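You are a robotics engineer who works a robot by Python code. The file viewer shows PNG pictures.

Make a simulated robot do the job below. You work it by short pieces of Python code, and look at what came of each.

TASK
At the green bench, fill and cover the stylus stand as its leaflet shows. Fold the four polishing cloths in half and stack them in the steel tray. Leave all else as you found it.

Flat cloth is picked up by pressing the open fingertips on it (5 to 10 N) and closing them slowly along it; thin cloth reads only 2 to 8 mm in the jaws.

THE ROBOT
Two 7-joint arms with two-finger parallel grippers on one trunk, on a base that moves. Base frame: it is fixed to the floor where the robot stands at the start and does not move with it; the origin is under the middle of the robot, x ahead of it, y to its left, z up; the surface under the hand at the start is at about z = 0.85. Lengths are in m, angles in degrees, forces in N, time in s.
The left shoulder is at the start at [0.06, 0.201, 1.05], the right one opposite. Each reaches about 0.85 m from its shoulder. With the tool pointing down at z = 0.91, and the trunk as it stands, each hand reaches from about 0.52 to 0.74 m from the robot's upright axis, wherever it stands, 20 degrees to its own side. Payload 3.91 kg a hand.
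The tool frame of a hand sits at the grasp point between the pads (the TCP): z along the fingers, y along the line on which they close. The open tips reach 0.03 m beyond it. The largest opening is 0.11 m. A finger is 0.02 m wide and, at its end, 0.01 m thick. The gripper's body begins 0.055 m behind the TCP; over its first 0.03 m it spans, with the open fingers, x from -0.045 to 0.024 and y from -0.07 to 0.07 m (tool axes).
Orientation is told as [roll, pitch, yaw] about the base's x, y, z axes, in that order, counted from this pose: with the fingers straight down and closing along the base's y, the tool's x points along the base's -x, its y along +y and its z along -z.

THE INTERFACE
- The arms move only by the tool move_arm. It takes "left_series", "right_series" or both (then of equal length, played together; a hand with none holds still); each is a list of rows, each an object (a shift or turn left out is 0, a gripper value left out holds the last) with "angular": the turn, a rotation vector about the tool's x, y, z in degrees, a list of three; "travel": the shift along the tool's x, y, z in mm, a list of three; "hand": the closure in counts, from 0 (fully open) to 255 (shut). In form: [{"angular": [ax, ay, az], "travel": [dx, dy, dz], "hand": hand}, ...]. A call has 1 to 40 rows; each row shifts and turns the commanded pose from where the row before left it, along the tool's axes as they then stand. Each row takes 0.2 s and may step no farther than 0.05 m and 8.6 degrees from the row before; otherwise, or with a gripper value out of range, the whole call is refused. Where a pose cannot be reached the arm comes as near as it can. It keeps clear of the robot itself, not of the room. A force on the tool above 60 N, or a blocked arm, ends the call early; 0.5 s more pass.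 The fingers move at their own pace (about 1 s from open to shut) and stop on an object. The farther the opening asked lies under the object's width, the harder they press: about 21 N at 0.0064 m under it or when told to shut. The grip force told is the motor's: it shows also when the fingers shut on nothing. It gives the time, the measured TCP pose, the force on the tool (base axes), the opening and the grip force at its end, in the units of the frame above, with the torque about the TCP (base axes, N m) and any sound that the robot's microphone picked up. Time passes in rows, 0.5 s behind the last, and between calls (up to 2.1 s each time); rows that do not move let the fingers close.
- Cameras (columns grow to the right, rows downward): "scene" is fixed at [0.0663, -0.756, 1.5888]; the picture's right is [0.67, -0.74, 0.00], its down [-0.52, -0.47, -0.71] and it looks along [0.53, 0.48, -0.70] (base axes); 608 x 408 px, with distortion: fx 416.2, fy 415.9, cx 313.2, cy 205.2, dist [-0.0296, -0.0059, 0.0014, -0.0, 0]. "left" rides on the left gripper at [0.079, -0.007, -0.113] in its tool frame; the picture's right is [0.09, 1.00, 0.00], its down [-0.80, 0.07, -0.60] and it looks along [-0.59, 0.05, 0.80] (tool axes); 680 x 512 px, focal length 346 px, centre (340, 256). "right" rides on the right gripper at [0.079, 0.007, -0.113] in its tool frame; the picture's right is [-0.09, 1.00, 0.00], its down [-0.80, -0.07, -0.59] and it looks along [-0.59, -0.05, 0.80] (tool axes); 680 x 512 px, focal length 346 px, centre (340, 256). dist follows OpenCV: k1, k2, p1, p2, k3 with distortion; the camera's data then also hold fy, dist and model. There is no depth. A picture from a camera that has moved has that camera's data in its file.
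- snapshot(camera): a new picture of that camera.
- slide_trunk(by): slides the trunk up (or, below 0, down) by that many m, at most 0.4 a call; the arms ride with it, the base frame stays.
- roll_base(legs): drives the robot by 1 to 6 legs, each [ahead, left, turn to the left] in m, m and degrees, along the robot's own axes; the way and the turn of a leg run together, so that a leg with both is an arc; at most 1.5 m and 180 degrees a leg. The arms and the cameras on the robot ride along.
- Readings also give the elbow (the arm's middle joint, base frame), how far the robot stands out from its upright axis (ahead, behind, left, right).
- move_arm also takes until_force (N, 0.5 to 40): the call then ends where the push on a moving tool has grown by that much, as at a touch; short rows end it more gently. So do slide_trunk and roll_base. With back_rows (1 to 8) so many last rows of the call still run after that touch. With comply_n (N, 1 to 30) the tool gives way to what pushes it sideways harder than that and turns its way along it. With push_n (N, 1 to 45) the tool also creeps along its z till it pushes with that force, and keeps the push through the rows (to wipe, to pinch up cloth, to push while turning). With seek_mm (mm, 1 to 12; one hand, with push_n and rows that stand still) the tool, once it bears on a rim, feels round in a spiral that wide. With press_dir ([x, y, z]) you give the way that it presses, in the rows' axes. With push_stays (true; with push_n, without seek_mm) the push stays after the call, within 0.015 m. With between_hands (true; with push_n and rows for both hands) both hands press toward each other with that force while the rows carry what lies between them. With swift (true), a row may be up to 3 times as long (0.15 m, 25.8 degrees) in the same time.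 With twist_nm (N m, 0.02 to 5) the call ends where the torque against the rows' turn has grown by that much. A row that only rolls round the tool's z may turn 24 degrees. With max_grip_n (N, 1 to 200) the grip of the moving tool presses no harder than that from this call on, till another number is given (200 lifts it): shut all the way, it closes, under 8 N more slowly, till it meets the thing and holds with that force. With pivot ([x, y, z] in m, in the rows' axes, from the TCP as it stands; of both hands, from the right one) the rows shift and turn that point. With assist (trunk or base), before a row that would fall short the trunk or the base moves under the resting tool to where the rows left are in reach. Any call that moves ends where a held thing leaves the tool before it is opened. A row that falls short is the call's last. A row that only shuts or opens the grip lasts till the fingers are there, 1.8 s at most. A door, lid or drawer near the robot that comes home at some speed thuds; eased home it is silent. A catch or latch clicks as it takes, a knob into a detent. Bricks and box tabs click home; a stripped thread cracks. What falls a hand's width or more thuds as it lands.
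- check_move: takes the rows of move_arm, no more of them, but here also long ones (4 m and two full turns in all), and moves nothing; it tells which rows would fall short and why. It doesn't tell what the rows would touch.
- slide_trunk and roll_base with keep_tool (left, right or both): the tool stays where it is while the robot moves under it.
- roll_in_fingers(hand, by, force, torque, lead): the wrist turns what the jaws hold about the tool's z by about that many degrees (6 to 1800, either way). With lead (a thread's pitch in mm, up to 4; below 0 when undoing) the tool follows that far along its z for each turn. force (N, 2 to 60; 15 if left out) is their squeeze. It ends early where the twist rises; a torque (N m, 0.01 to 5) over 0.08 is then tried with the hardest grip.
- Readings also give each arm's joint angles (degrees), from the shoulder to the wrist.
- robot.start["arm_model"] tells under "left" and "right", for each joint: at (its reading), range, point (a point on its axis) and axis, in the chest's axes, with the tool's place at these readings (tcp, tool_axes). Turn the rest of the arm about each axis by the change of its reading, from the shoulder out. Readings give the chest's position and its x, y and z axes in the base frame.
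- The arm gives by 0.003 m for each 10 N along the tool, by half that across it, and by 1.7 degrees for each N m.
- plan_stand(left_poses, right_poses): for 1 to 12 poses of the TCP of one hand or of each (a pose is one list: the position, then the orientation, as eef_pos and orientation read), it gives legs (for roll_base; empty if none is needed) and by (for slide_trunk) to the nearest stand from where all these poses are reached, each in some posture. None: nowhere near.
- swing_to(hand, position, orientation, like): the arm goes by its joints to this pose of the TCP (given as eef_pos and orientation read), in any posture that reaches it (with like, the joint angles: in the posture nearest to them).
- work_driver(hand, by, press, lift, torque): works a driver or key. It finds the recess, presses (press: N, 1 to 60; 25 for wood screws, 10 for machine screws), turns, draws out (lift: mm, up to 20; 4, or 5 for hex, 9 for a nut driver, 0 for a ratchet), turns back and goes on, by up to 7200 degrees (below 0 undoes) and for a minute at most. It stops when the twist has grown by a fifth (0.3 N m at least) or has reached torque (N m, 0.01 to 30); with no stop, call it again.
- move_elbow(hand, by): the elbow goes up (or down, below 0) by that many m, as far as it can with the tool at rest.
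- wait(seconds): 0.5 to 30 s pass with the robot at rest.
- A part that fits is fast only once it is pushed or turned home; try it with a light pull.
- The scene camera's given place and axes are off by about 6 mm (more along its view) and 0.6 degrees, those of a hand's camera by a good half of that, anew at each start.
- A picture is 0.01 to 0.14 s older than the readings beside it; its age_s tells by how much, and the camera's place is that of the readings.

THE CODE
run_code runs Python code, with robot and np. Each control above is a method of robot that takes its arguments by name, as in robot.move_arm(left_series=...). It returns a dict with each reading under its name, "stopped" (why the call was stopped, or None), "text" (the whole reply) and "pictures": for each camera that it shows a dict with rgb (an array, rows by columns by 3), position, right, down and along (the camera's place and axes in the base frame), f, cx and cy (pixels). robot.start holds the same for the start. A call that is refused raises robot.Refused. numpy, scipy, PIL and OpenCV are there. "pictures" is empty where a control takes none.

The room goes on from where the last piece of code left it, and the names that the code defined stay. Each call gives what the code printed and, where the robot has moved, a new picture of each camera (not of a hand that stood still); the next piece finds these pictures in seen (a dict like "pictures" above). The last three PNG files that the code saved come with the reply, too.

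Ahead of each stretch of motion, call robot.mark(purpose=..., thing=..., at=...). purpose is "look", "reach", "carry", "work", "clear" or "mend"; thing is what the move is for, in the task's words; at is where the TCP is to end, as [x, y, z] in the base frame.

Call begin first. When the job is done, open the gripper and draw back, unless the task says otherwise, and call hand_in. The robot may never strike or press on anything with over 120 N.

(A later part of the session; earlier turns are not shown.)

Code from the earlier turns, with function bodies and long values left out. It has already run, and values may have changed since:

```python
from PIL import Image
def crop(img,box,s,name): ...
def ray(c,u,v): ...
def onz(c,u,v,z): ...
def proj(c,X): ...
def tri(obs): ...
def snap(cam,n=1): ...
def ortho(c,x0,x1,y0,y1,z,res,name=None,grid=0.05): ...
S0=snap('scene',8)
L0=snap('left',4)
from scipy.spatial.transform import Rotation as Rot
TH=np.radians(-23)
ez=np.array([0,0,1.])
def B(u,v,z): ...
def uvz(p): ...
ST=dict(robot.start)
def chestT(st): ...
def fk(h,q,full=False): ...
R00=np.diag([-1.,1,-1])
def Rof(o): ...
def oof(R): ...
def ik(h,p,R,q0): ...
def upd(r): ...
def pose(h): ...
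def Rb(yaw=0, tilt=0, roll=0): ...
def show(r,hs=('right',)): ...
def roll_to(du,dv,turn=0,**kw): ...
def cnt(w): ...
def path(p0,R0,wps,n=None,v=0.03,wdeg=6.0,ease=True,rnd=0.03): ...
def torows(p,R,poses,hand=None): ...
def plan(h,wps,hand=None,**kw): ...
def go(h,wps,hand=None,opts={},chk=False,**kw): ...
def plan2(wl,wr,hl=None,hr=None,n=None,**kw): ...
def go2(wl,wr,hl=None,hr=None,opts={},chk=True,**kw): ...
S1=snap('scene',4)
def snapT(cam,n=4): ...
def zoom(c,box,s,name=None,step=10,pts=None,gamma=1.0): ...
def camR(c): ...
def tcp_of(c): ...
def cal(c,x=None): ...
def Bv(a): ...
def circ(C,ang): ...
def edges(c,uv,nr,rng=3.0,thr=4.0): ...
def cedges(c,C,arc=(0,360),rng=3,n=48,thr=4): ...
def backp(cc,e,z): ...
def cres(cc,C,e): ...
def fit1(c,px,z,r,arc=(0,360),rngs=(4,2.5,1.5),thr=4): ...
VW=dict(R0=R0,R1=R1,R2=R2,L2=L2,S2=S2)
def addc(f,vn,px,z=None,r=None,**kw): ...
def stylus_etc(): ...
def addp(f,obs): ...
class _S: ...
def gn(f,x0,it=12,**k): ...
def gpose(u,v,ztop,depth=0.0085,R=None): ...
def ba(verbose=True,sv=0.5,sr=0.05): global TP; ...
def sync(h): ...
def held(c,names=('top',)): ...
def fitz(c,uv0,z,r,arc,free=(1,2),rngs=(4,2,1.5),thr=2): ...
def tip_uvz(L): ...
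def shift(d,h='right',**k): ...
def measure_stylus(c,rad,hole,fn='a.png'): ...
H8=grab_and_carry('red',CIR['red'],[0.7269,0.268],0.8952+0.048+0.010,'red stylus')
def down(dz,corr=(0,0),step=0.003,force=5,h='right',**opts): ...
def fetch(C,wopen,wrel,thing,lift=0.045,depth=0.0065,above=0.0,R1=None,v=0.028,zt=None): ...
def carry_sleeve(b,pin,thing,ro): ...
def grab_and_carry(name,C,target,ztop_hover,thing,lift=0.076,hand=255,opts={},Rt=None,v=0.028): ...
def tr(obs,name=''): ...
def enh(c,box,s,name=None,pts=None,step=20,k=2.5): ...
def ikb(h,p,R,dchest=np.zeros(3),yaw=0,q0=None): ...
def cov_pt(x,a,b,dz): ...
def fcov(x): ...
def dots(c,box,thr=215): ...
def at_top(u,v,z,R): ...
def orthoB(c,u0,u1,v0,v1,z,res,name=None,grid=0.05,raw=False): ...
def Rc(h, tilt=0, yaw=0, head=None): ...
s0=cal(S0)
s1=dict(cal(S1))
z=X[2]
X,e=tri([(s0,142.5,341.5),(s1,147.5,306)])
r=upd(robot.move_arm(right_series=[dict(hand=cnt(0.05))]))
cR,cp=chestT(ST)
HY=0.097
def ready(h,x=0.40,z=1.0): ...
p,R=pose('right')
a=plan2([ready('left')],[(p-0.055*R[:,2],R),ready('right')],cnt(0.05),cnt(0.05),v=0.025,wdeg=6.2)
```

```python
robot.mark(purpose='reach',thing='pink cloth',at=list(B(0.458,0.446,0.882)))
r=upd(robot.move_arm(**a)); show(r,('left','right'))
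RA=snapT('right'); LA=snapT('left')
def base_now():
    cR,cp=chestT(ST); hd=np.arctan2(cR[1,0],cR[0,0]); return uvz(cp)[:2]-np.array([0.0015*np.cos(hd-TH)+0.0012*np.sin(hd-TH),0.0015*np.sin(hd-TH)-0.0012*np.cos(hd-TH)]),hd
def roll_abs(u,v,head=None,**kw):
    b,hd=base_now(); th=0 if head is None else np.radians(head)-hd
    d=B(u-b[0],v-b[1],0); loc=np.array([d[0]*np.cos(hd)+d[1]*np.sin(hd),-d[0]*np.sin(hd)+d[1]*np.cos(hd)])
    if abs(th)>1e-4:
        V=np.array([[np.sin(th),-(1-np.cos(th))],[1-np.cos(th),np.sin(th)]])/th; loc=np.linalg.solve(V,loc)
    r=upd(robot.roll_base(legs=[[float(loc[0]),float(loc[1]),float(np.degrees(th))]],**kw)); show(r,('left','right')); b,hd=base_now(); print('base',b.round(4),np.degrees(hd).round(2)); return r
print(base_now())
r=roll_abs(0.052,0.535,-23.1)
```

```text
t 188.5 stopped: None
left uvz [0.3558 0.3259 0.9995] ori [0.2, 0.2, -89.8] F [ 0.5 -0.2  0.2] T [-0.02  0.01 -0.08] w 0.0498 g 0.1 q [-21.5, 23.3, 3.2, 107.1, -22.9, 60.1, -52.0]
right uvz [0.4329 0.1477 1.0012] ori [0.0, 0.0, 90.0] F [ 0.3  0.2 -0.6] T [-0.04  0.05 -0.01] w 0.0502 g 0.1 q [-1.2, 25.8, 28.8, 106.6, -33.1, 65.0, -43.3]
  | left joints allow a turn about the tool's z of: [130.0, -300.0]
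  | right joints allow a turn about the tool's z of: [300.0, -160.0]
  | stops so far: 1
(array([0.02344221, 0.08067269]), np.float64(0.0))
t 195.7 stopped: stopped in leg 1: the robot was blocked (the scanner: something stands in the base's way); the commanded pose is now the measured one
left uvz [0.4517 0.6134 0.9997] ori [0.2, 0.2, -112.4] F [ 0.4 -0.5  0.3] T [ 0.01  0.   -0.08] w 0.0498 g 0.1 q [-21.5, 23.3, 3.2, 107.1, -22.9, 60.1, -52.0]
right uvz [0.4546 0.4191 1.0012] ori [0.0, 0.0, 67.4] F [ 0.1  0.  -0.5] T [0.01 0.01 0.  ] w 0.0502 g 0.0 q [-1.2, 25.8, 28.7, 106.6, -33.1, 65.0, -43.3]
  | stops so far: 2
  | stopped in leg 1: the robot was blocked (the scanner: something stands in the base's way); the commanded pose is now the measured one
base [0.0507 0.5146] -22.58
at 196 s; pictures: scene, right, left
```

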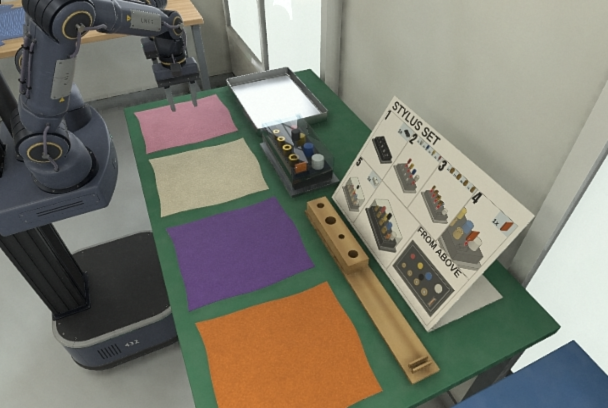

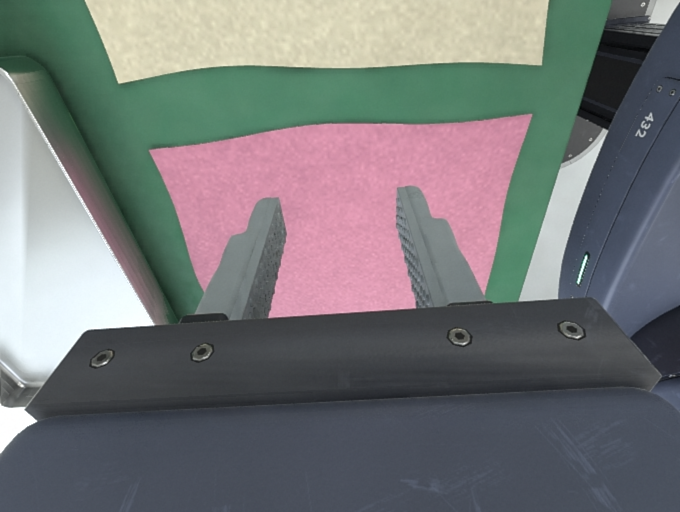

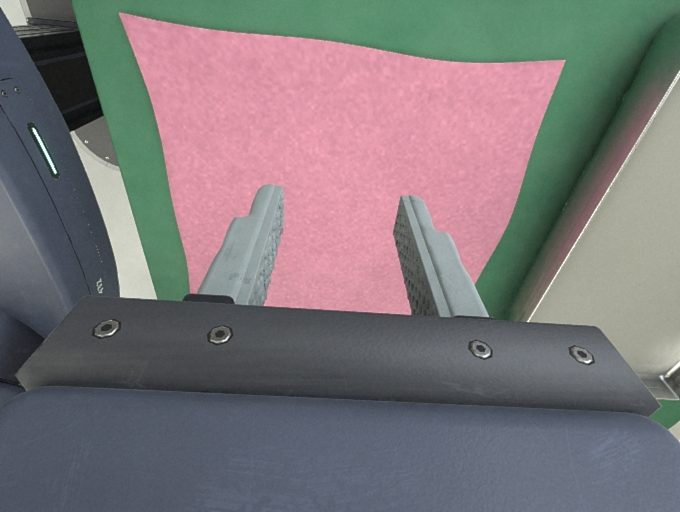

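```python
RB=VW['RB']=snapT('right'); LB=VW['LB']=snapT('left'); S6=VW['S6']=snapT('scene')
print('pink R',backp(cal(RB),[(149,150),(532,113.3)],0.852).round(4))
print('pink L',backp(cal(LB),[(118.7,12.3),(565.7,59.5)],0.852).round(4))
print('cream R',backp(cal(RB),[(119.7,83.5),(542.5,65.3)],0.852).round(4))
a=orthoB(RB,0.26,0.66,0.33,0.72,0.852,0.0005); b=orthoB(LB,0.26,0.66,0.33,0.72,0.852,0.0005)
Image.fromarray(np.hstack([b,a])).save('a.png')
zoom(S6,(215,55,340,140),12,'b.png')
zoom(H8,(430,0,680,290),4,'c.png',step=20)
```

```text
pink R [[0.5997 0.4211 0.852 ]
 [0.317  0.4181 0.852 ]]
pink L [[0.3125 0.671  0.852 ]
 [0.594  0.6736 0.852 ]]
cream R [[0.6007 0.3751 0.852 ]
 [0.3175 0.3877 0.852 ]]
at 196 s; pictures: a.png, b.png, c.png
```

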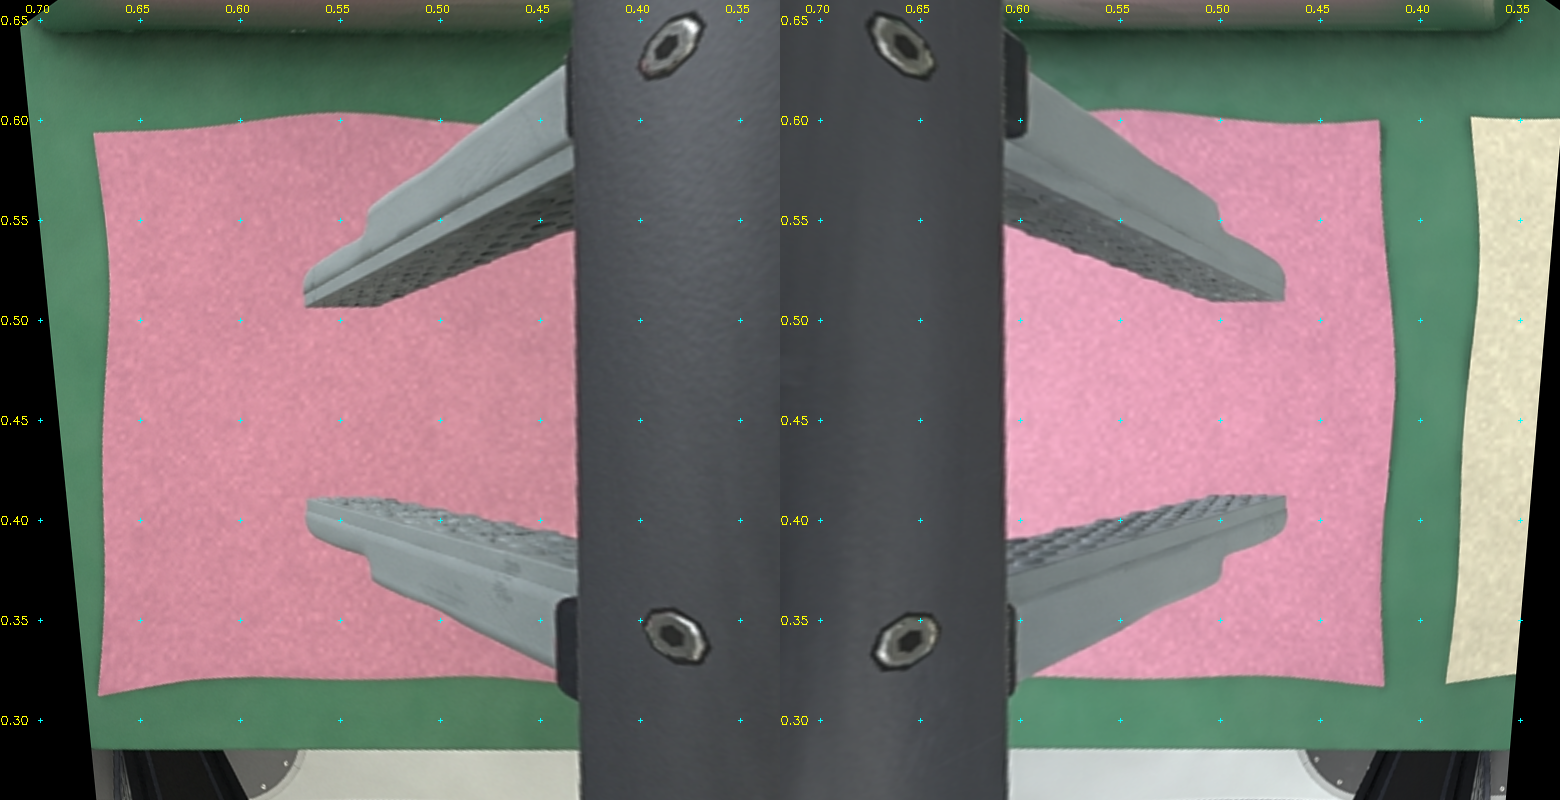

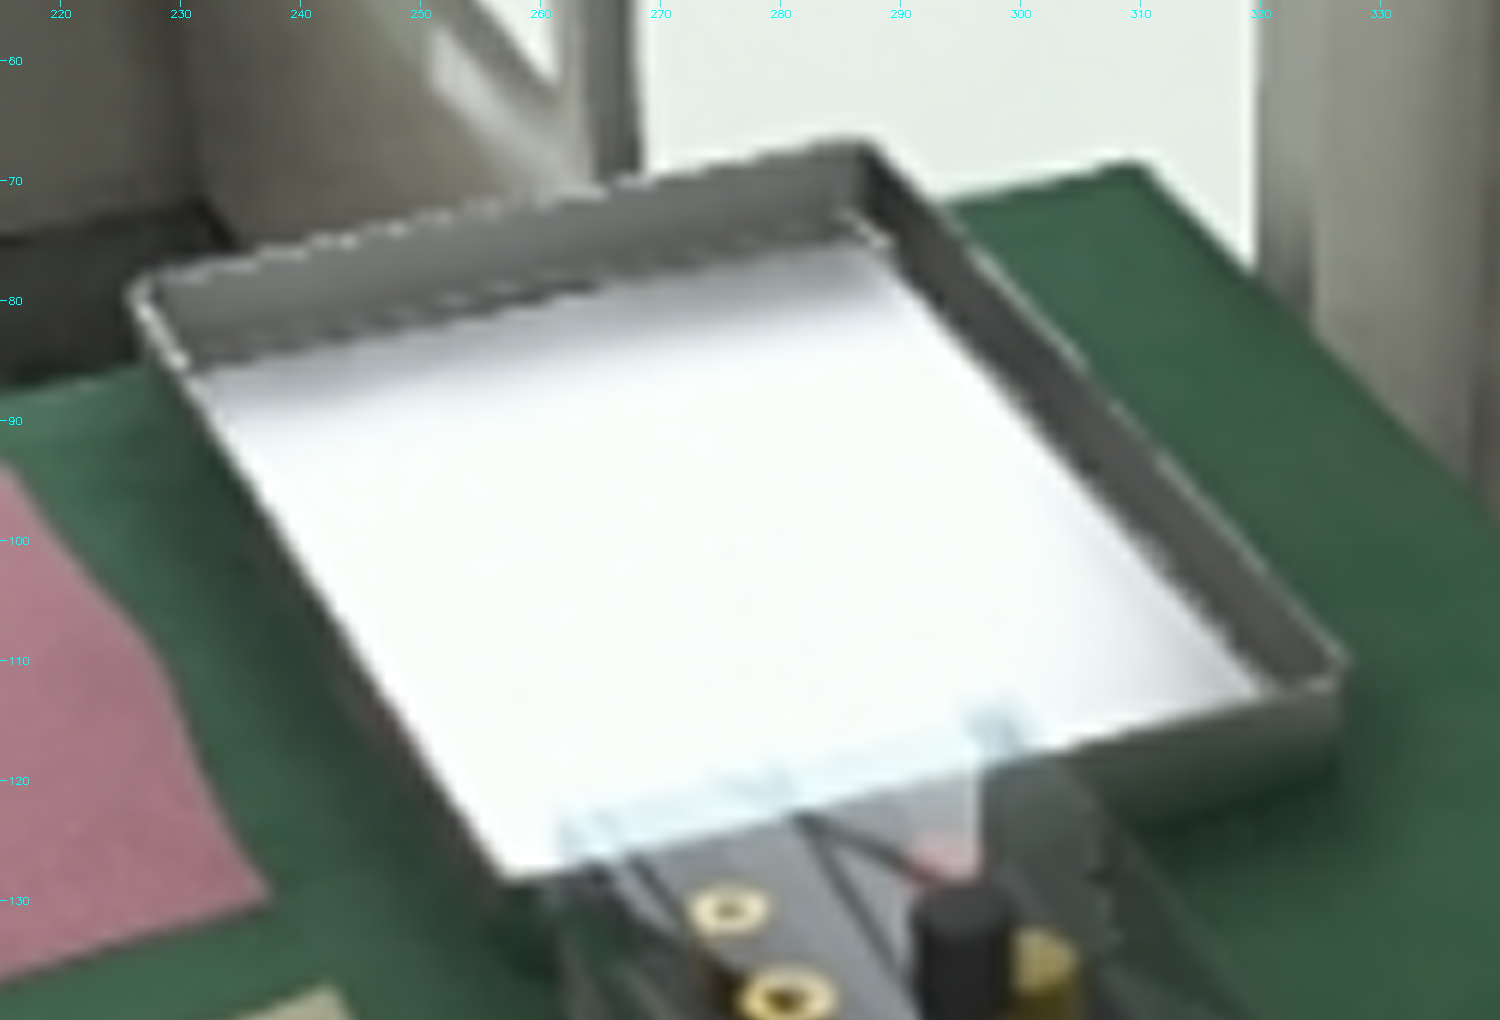

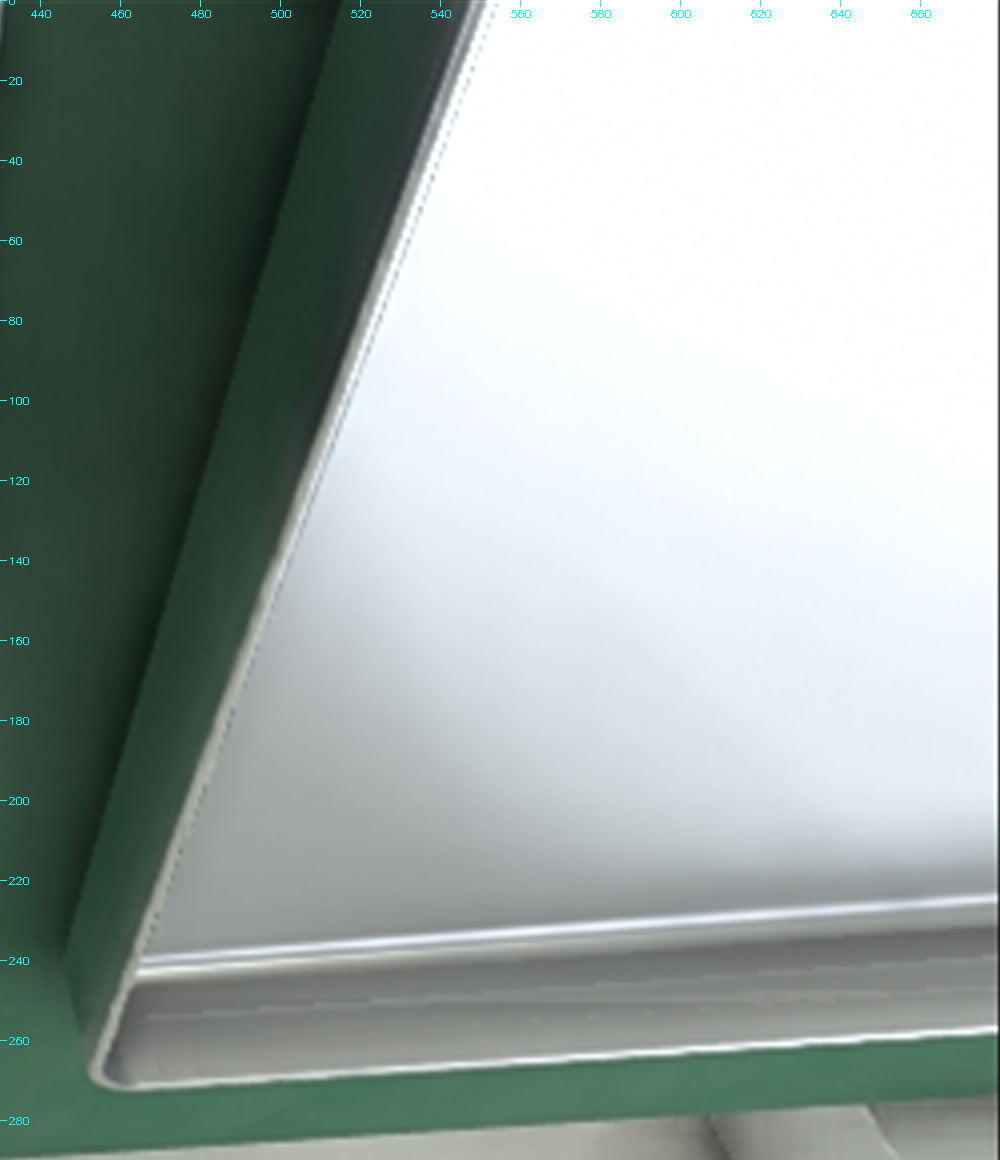

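```python
tr(dict(H8=(452.5,271),S6=(327.5,111.3),L2=(258.5,256)),'tray far -v'); tr(dict(S6=(256.5,128.7),L2=(236.5,162.5),K4=(524,112)) ,'tray near -v')
def pinch(mid,n_push=7,step=15,w0=0.05):
    (ul,vl),(ur,vr)=mid; yaw=np.degrees(np.arctan2(ur-ul,vl-vr))
    sync('left'); sync('right')
    robot.mark(purpose='reach',thing=ST['last'],at=list(B((ul+ur)/2,(vl+vr)/2,0.882)))
    go2([(B(ul,vl,0.888),Rc('left',0,yaw))],[(B(ur,vr,0.888),Rc('right',0,yaw))],cnt(w0),cnt(w0),v=0.025)
ST['last']='pink cloth'
pinch(((0.4567,0.637),(0.4597,0.444)))
robot.mark(purpose='work',thing='pink cloth',at=list(B(0.458,0.54,0.882)))
still=[dict(travel=[0,0,0]) for i in range(6)]
r=upd(robot.move_arm(left_series=still,right_series=still,push_n=7)); show(r,('left','right'))
```

```text
tray far -v [875.15 352.77 887.64] 1.6
tray near -v [645.03 356.06 891.11] 29.9
t 197.8 stopped: None
left uvz [0.4566 0.6368 0.8884] ori [-0.2, -0.3, -111.9] F [ 0.4 -0.8  0.2] T [ 0.04 -0.   -0.08] w 0.0498 g 0.0 q [-15.5, 34.8, -1.2, 113.5, -29.0, 40.7, -51.2]
right uvz [0.4586 0.4443 0.8882] ori [0.1, 0.1, 67.9] F [ 0.1  0.1 -0.6] T [-0.03  0.01  0.01] w 0.0502 g 0.0 q [-5.1, 40.8, 21.0, 110.3, -44.8, 49.1, -32.8]
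  | left joints allow a turn about the tool's z of: [140.0, -300.0]
  | right joints allow a turn about the tool's z of: [290.0, -150.0]
  | stops so far: 2
t 199.2 stopped: None
left uvz [0.4563 0.6366 0.8815] ori [0.0, -0.2, -112.0] F [-1.  -0.9  8.8] T [ 0.07 -0.03 -0.09] w 0.0498 g 0.1 q [-15.5, 35.9, -1.6, 113.6, -29.6, 39.4, -50.7]
right uvz [0.4593 0.4447 0.8815] ori [0.0, 0.1, 67.8] F [0.2 0.6 6.5] T [-0.04  0.02  0.  ] w 0.0502 g 0.0 q [-5.2, 41.8, 20.4, 110.2, -45.6, 48.1, -32.3]
  | left joints allow a turn about the tool's z of: [140.0, -300.0]
  | right joints allow a turn about the tool's z of: [290.0, -160.0]
  | stops so far: 2
at 199 s; pictures: scene, right, left
```

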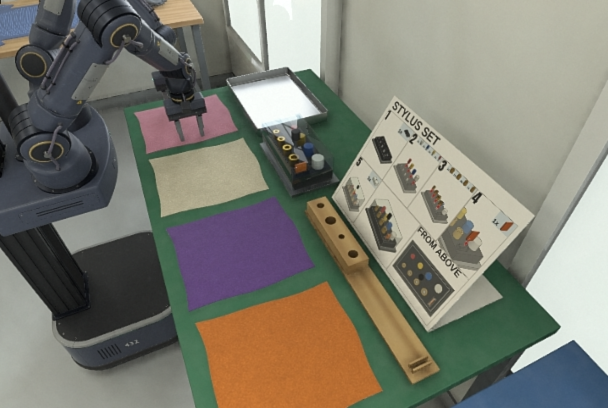

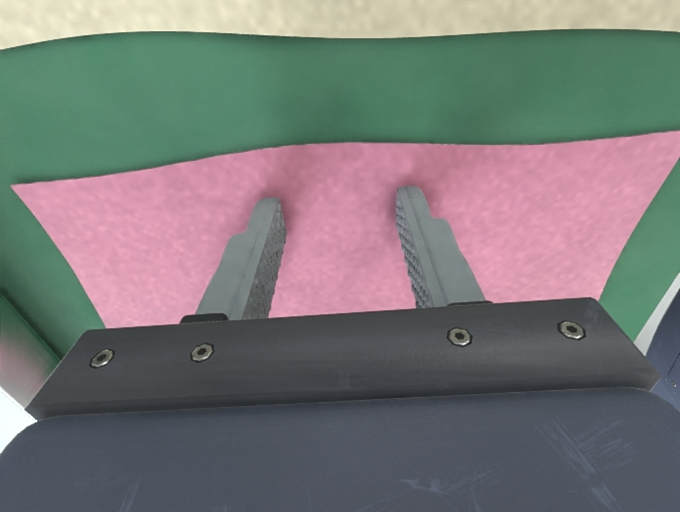

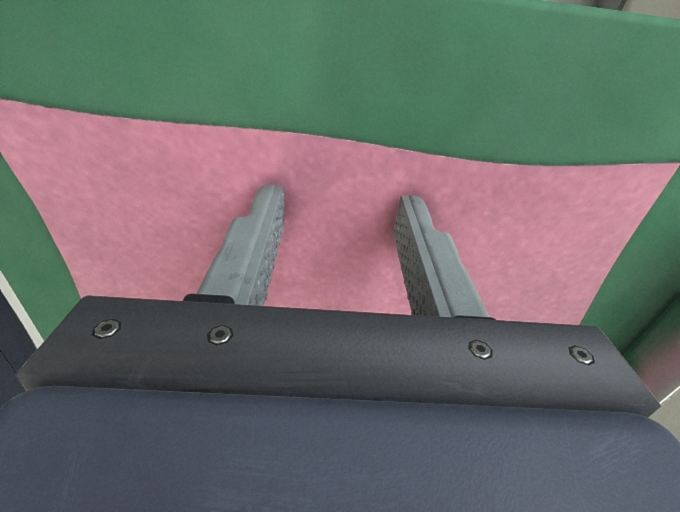

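```python
rows=[dict(hand=int(c)) for c in (153,167,181,195,209,223,255)]+[dict(hand=255)]
r=upd(robot.move_arm(left_series=rows,right_series=rows,push_n=7)); show(r,('left','right'))
```

```text
t 201.3 stopped: stopped in row 3 (right hand): the held thing left the tool; the commanded pose is now the measured one
left uvz [0.4571 0.6371 0.8819] ori [0.0, -0.1, -112.0] F [ 0.7 -0.8  0.5] T [ 0.01  0.02 -0.09] w 0.029 g 0.1 q [-15.6, 35.7, -1.6, 113.6, -29.6, 39.6, -50.8]
right uvz [0.4594 0.4454 0.8817] ori [0.1, 0.2, 67.7] F [0.3 0.4 0.9] T [-0.05  0.08  0.  ] w 0.0319 g 0.1 q [-5.5, 41.8, 20.3, 110.2, -45.4, 48.3, -32.0]
  | left joints allow a turn about the tool's z of: [140.0, -300.0]
  | right joints allow a turn about the tool's z of: [290.0, -160.0]
  | stops so far: 2
  | stopped in row 3 (right hand): the held thing left the tool; the commanded pose is now the measured one
at 201 s; pictures: scene, right, left
```

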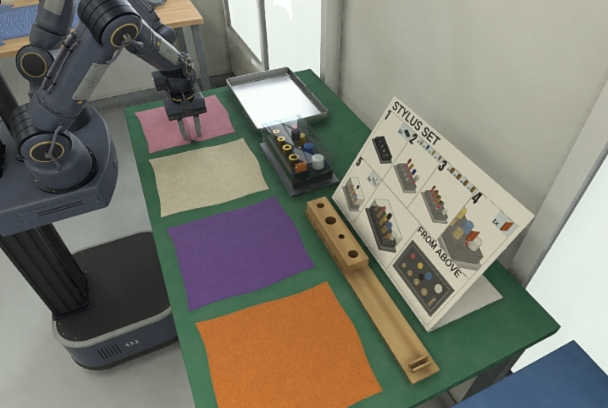

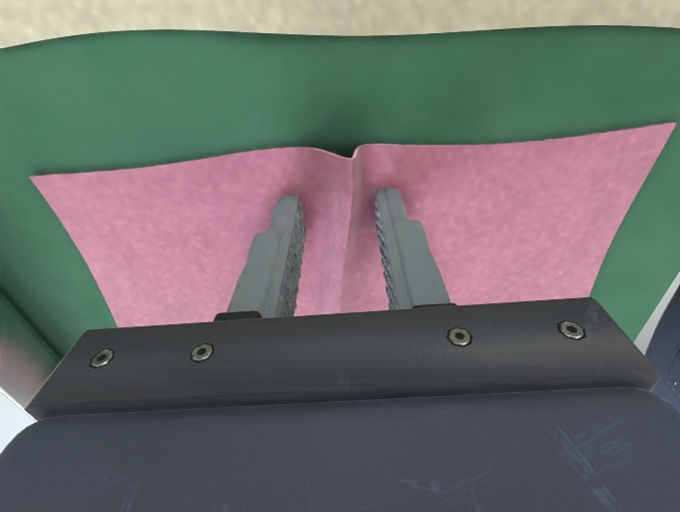

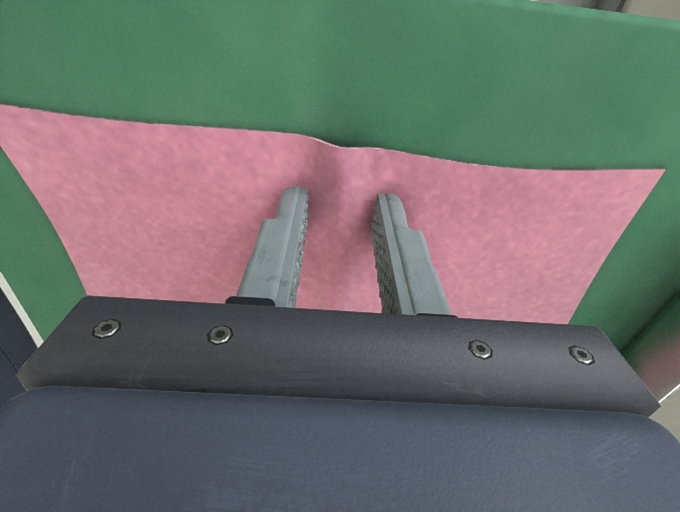

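```python
rows=[dict(travel=[0,0,0])]*3+[dict(hand=int(c)) for c in (200,218,255)]+[dict(hand=255)]
r=upd(robot.move_arm(left_series=rows,right_series=rows,push_n=7)); show(r,('left','right'))
```

```text
t 208.3 stopped: None
left uvz [0.4567 0.6367 0.8815] ori [0.1, 0.0, -112.1] F [ 0.1 -1.3  7.3] T [ 0.08  0.01 -0.07] w 0.0027 g 6.3 q [-15.7, 35.9, -1.7, 113.5, -29.9, 39.5, -50.6]
right uvz [0.4587 0.4453 0.8815] ori [0.1, 0.2, 67.7] F [-1.6  1.4  6.3] T [-0.03  0.05 -0.02] w 0.0053 g 4.4 q [-5.5, 41.9, 20.2, 110.2, -45.4, 48.2, -32.0]
  | left joints allow a turn about the tool's z of: [140.0, -300.0]
  | right joints allow a turn about the tool's z of: [290.0, -160.0]
  | stops so far: 2
at 208 s; pictures: scene, right, left
```

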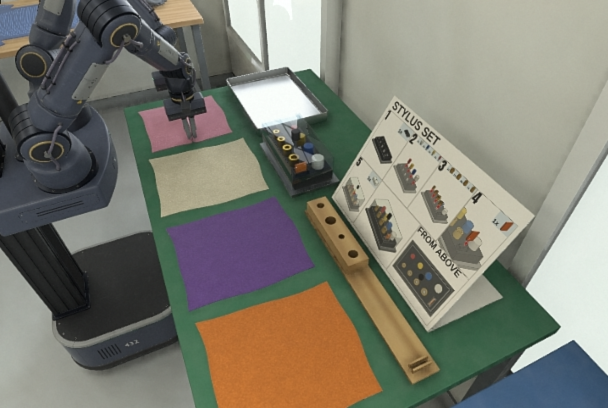

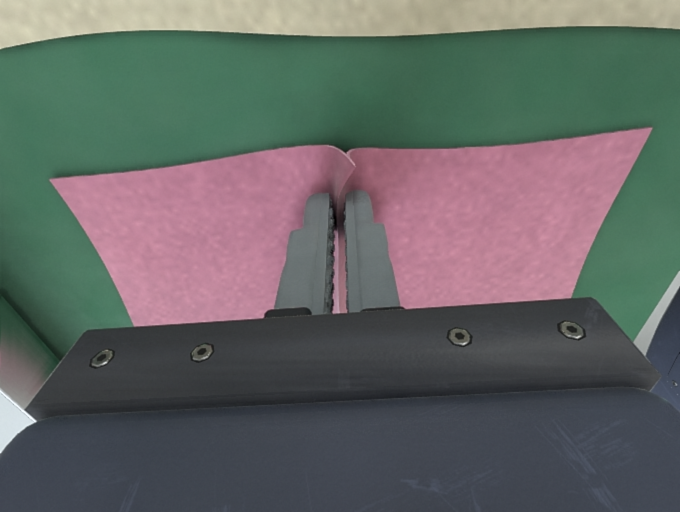

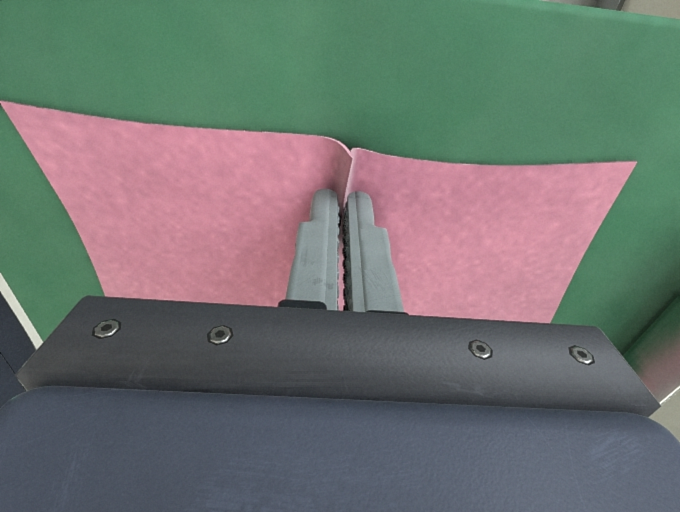

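```python
RC=snapT('right',2); LC=snapT('left',2)
print('R',backp(cal(RC),[(49.5,178.5),(653,127)],0.852).round(4)); print('L',backp(cal(LC),[(0,101),(637,161)],0.852).round(4))
pl,Rl=sync('left'); pr,Rr=sync('right')
robot.mark(purpose='work',thing='pink cloth',at=list((pl+pr)/2+0.18*ez))
r=go2([(pl+0.18*ez,Rl)],[(pr+0.18*ez,Rr)],255,255,v=0.016)
```

```text
R [[0.5811 0.4193 0.852 ]
 [0.3331 0.4174 0.852 ]]
L [[0.3265 0.6698 0.852 ]
 [0.5762 0.6722 0.852 ]]
t 211.8 stopped: None
left uvz [0.4565 0.6371 1.0592] ori [0.0, -0.1, -112.1] F [ 0.5 -1.1  0.2] T [ 0.02  0.01 -0.09] w 0.0025 g 5.2 q [-19.2, 17.6, 5.1, 101.1, -20.9, 71.0, -56.8]
right uvz [0.4589 0.4452 1.0583] ori [0.2, 0.2, 67.6] F [ 0.1  0.7 -0.7] T [-0.03  0.02 -0.01] w 0.0023 g 21.1 q [-7.0, 24.8, 29.4, 98.0, -29.3, 75.0, -43.3]
  | left joints allow a turn about the tool's z of: [120.0, -310.0]
  | right joints allow a turn about the tool's z of: [230.0, -160.0]
  | stops so far: 2
at 212 s; pictures: scene, right, left
```

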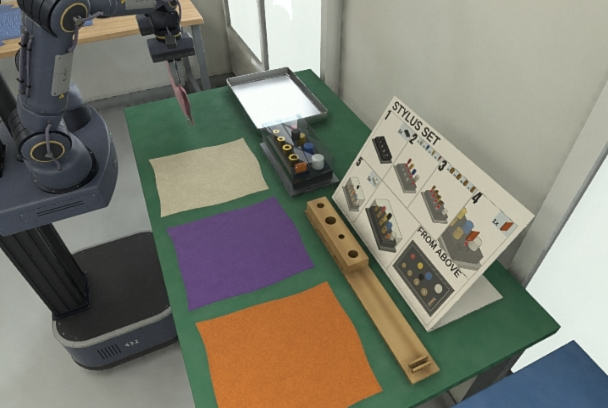

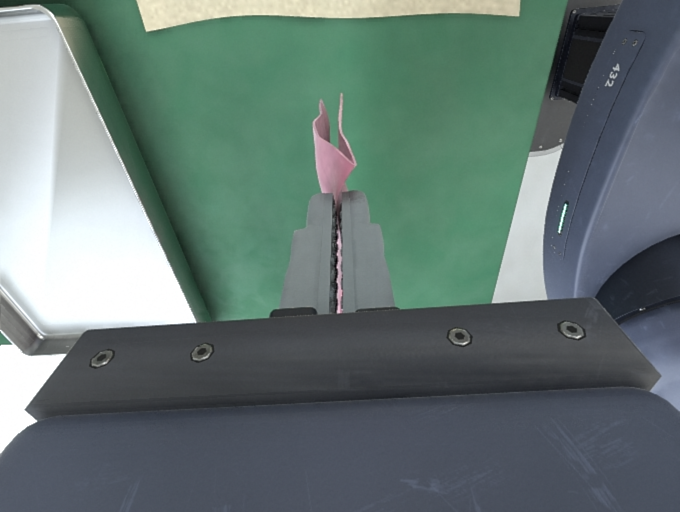

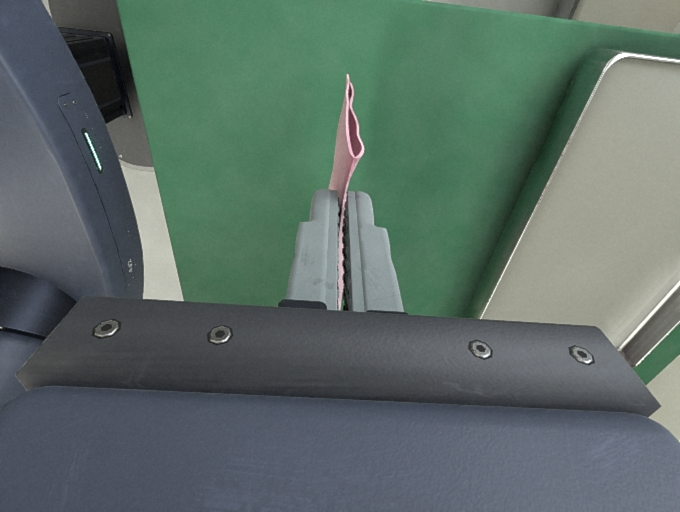

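```python
VT=0.525
def tipw(u,z,tilt,v=VT,sep=0.193):
    out=[]
    for h,sg in(('left',1),('right',-1)):
        R=Rc(h,tilt); out.append((B(u,v+sg*sep/2,z)-0.03*R[:,2],R))
    return out
def both(wps,hl=None,hr=None,**kw):
    return go2([w[0] for w in wps],[w[1] for w in wps],hl,hr,**kw)
sync('left'); sync('right'); SEP=np.linalg.norm(pose('left')[0]-pose('right')[0]); print(SEP)
robot.mark(purpose='carry',thing='pink cloth',at=list(B(0.69,VT,0.885)))
r=both([tipw(0.68,1.035,18,VT+0.004,SEP),tipw(0.822,0.99,30,VT,SEP)],v=0.022,rnd=0.05)
RD=snapT('right',2); LD=snapT('left',2); SD=snapT('scene',4); zoom(SD,(215,20,340,140),9,'a.png')
```

```text
0.19218161779862147
t 217.7 stopped: None
left uvz [0.8076 0.6211 1.0176] ori [30.0, -0.3, -112.8] F [ 0.3 -1.2  0.2] T [ 0.03  0.03 -0.06] w 0.0025 g 6.2 q [-12.7, 62.8, 2.6, 36.7, -31.3, 57.1, -70.5]
right uvz [0.8077 0.4289 1.0173] ori [-30.1, 0.1, 67.1] F [-0.   0.5 -0.9] T [-0.01 -0.02 -0.01] w 0.0023 g 20.8 q [-8.7, 64.5, 20.4, 36.4, -50.3, 60.9, -63.7]
  | left joints allow a turn about the tool's z of: [100.0, -260.0]
  | right joints allow a turn about the tool's z of: [250.0, -110.0]
  | stops so far: 2
at 218 s; pictures: scene, right, left, a.png
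```

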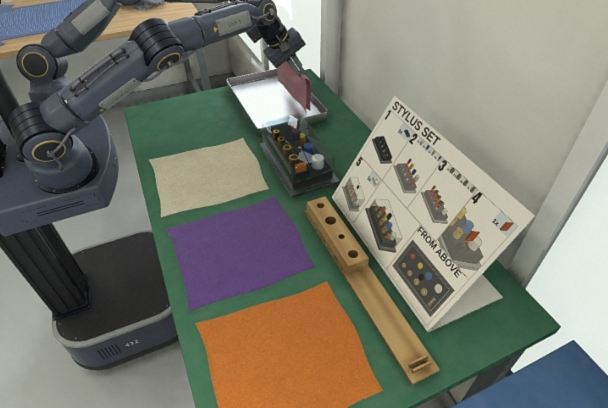

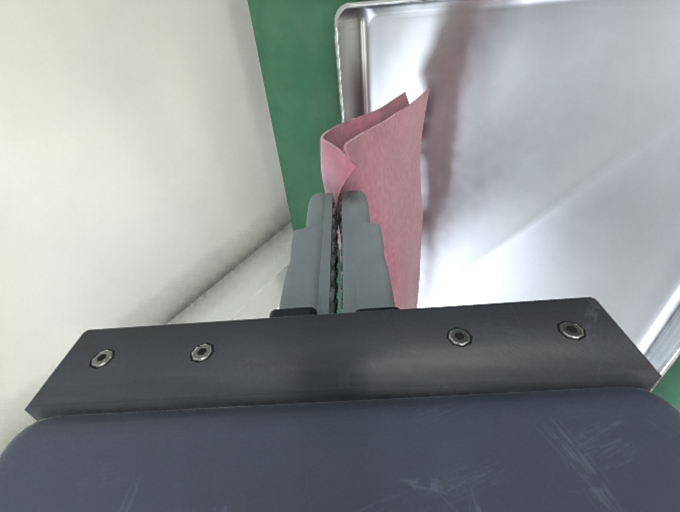

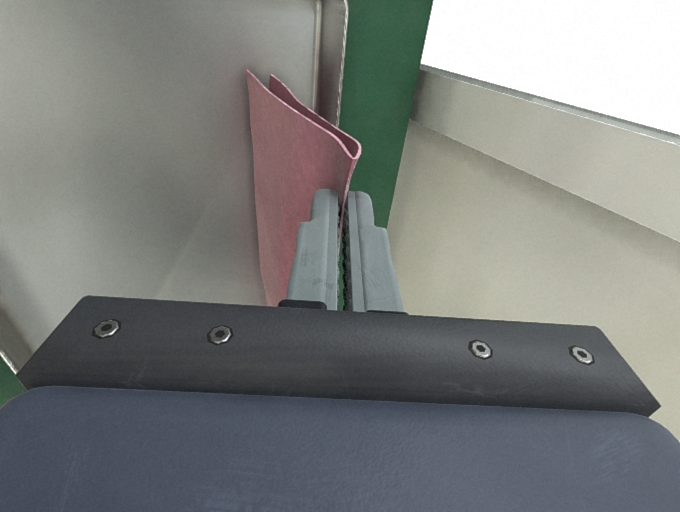

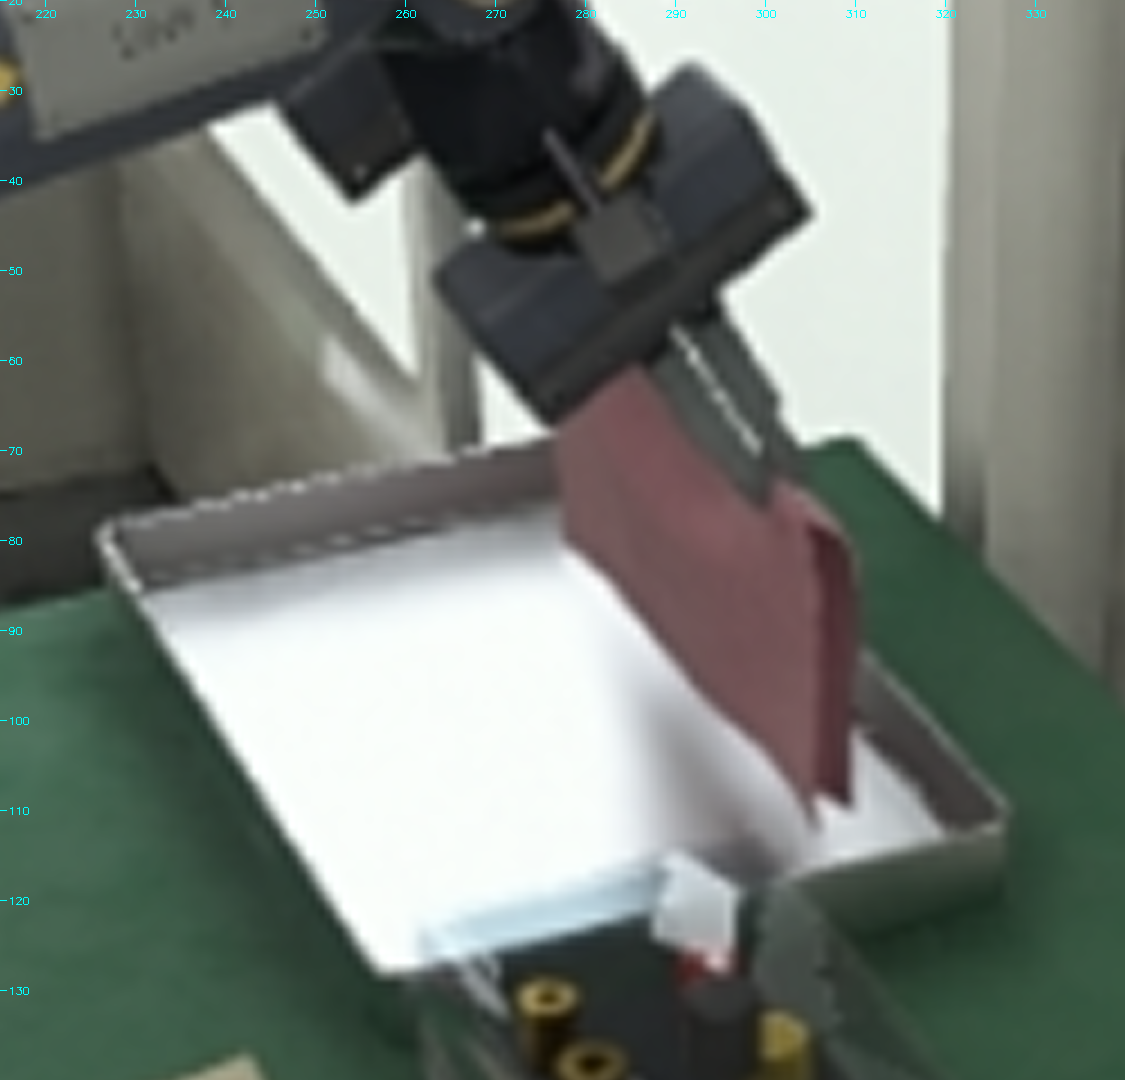

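```python
VW.update(RD=RD,LD=LD,SD=SD)
tr(dict(RD=(429,90.3),SD=(306,112.3)),'near layer R'); tr(dict(RD=(405,92),SD=(309.5,109.7)),'far layer R'); tr(dict(LD=(247,69.5),SD=(277.3,80)),'near layer L')
for h in('left','right'):
    p,R=pose(h); print(uvz(p+0.03*R[:,2]).round(4))
print(backp(cal(RD),[(370,60),(372,110)],0.853),backp(cal(RD),[(335,20),(341,115)],0.888),backp(cal(LD),[(347,10),(339,120)],0.888))
```

```text
near layer R [823.59 404.1  868.67] 0.8
far layer R [836.84 404.15 875.25] 0.3
near layer L [822.28 656.34 864.6 ] 1.5
[0.8226 0.621  0.9916]
[0.8228 0.4289 0.9913]
[[0.87286325 0.38844159 0.853     ]
 [0.87251192 0.4227397  0.853     ]] [[0.87852468 0.36144311 0.888     ]
 [0.87984281 0.41751237 0.888     ]] [[0.87969073 0.69269836 0.888     ]
 [0.88081144 0.62828055 0.888     ]]
at 218 s; pictures: none, as the robot has not moved
```

```python
sync('left'); sync('right')
def lay(z0=0.853,u0=0.8227,SEP=0.192,v=VT):
    pts=[(-0.004,0.124),(-0.028,0.108),(-0.058,0.085),(-0.088,0.056),(-0.109,0.032),(-0.122,0.013)]
    return both([tipw(u0+a,z0+b,30,v,SEP) for a,b in pts],v=0.011,rnd=0.012)
r=lay()
RE=snapT('right',2); LE=snapT('left',2); SE=snapT('scene',4); zoom(SE,(215,40,340,140),9,'a.png')
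```

```text
t 223.3 stopped: None
left uvz [0.6847 0.621  0.8908] ori [30.0, -0.3, -112.8] F [ 0.3 -0.6  0.4] T [ 0.02  0.04 -0.07] w 0.0025 g 5.7 q [-19.5, 52.3, -12.1, 84.9, -41.3, 22.2, -45.7]
right uvz [0.6851 0.4293 0.8922] ori [-29.7, -0.1, 67.1] F [ 0.4  0.4 -0.5] T [-0.03  0.03 -0.02] w 0.0023 g 21.2 q [-8.5, 52.7, 7.8, 84.0, -65.2, 32.7, -29.6]
  | left joints allow a turn about the tool's z of: [140.0, -300.0]
  | right joints allow a turn about the tool's z of: [290.0, -140.0]
  | stops so far: 2
at 223 s; pictures: scene, right, left, a.png
```

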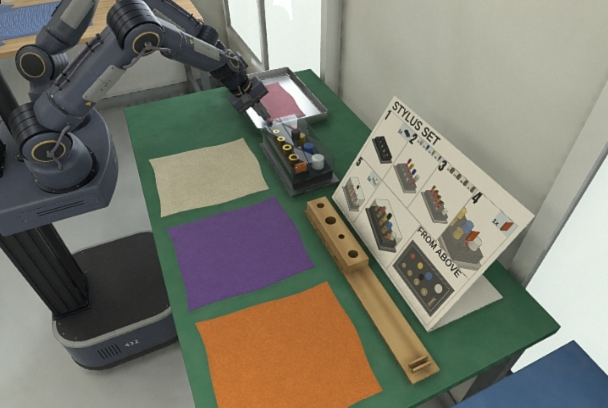

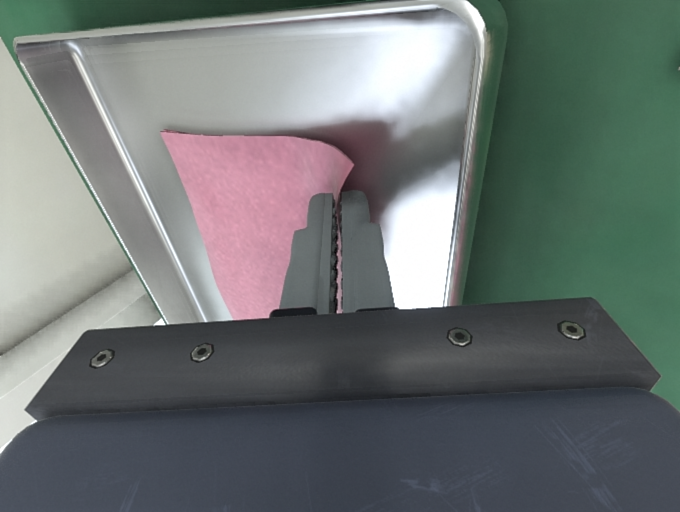

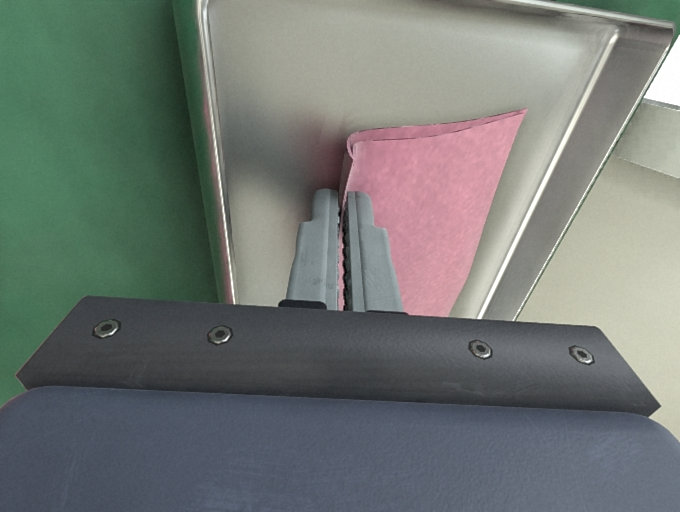

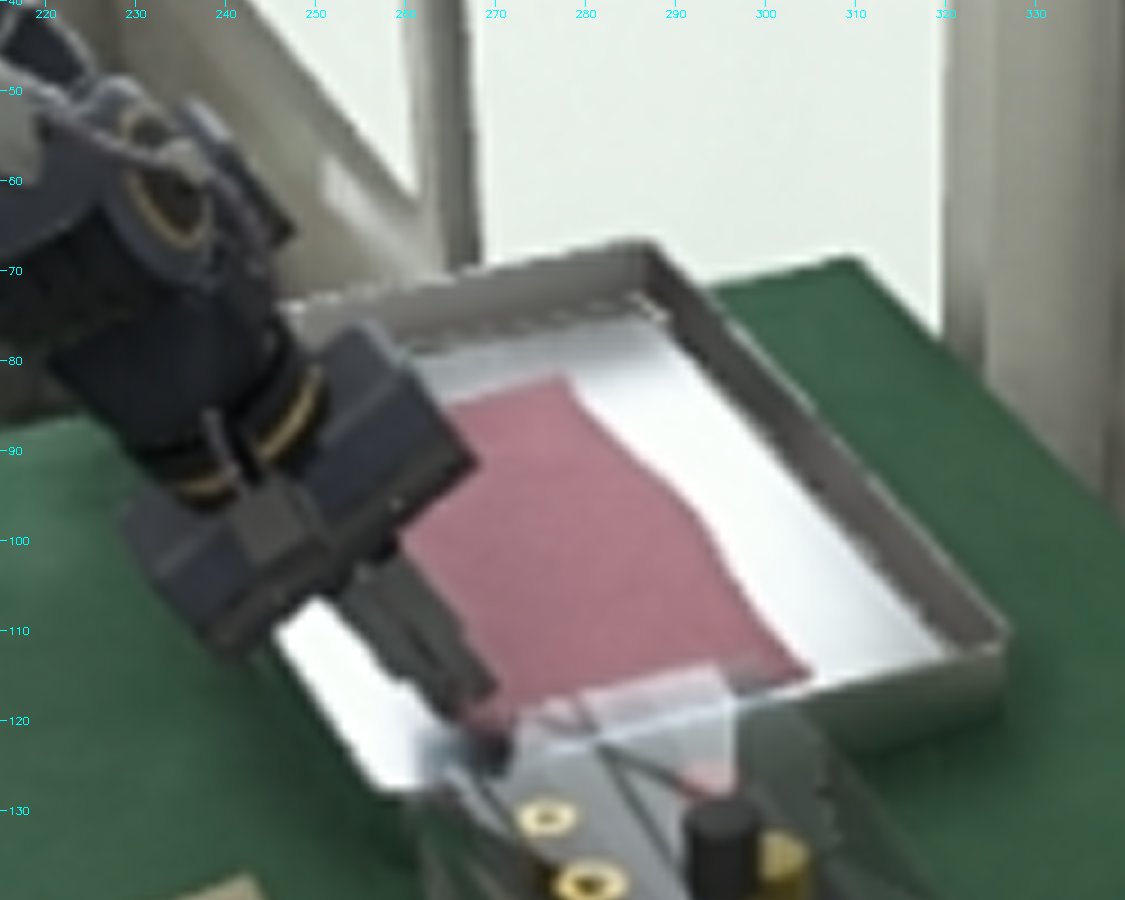

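```python
def release(z0=0.853,u0=0.8227):
    robot.mark(purpose='clear',thing=ST['last'],at=list(B(0.62,VT,1.0)))
    rows=[dict(hand=cnt(0.018))]
    r=upd(robot.move_arm(left_series=rows,right_series=rows)); sync('left'); sync('right')
    return both([tipw(u0-0.122-0.022,z0+0.013+0.036,30,VT,0.192),tipw(0.645,0.97,20,VT,0.192)],v=0.018,rnd=0.02)
r=release()
RF=snapT('right',2); LF=snapT('left',2); SF=snapT('scene',4)
def traymap(R_,L_,z=0.855,name='a.png'):
    Image.fromarray(np.hstack([orthoB(L_,0.62,0.9,0.33,0.72,z,0.0005),orthoB(R_,0.62,0.9,0.33,0.72,z,0.0005)])).save(name)
traymap(RF,LF)
```

```text
t 226.6 stopped: None
left uvz [0.6336 0.6204 0.9986] ori [20.2, 0.1, -112.9] F [ 0.2 -0.8  0.3] T [ 0.04  0.02 -0.07] w 0.0187 g 0.0 q [-18.9, 38.2, -2.4, 84.4, -31.8, 47.2, -56.9]
right uvz [0.6353 0.4288 0.9985] ori [-19.9, -0.4, 66.7] F [ 0.   0.2 -1. ] T [-0.03 -0.03 -0.02] w 0.0183 g 0.0 q [-6.9, 40.5, 18.4, 83.3, -47.4, 54.0, -45.3]
  | left joints allow a turn about the tool's z of: [130.0, -290.0]
  | right joints allow a turn about the tool's z of: [280.0, -130.0]
  | stops so far: 2
at 227 s; pictures: scene, right, left, a.png
```

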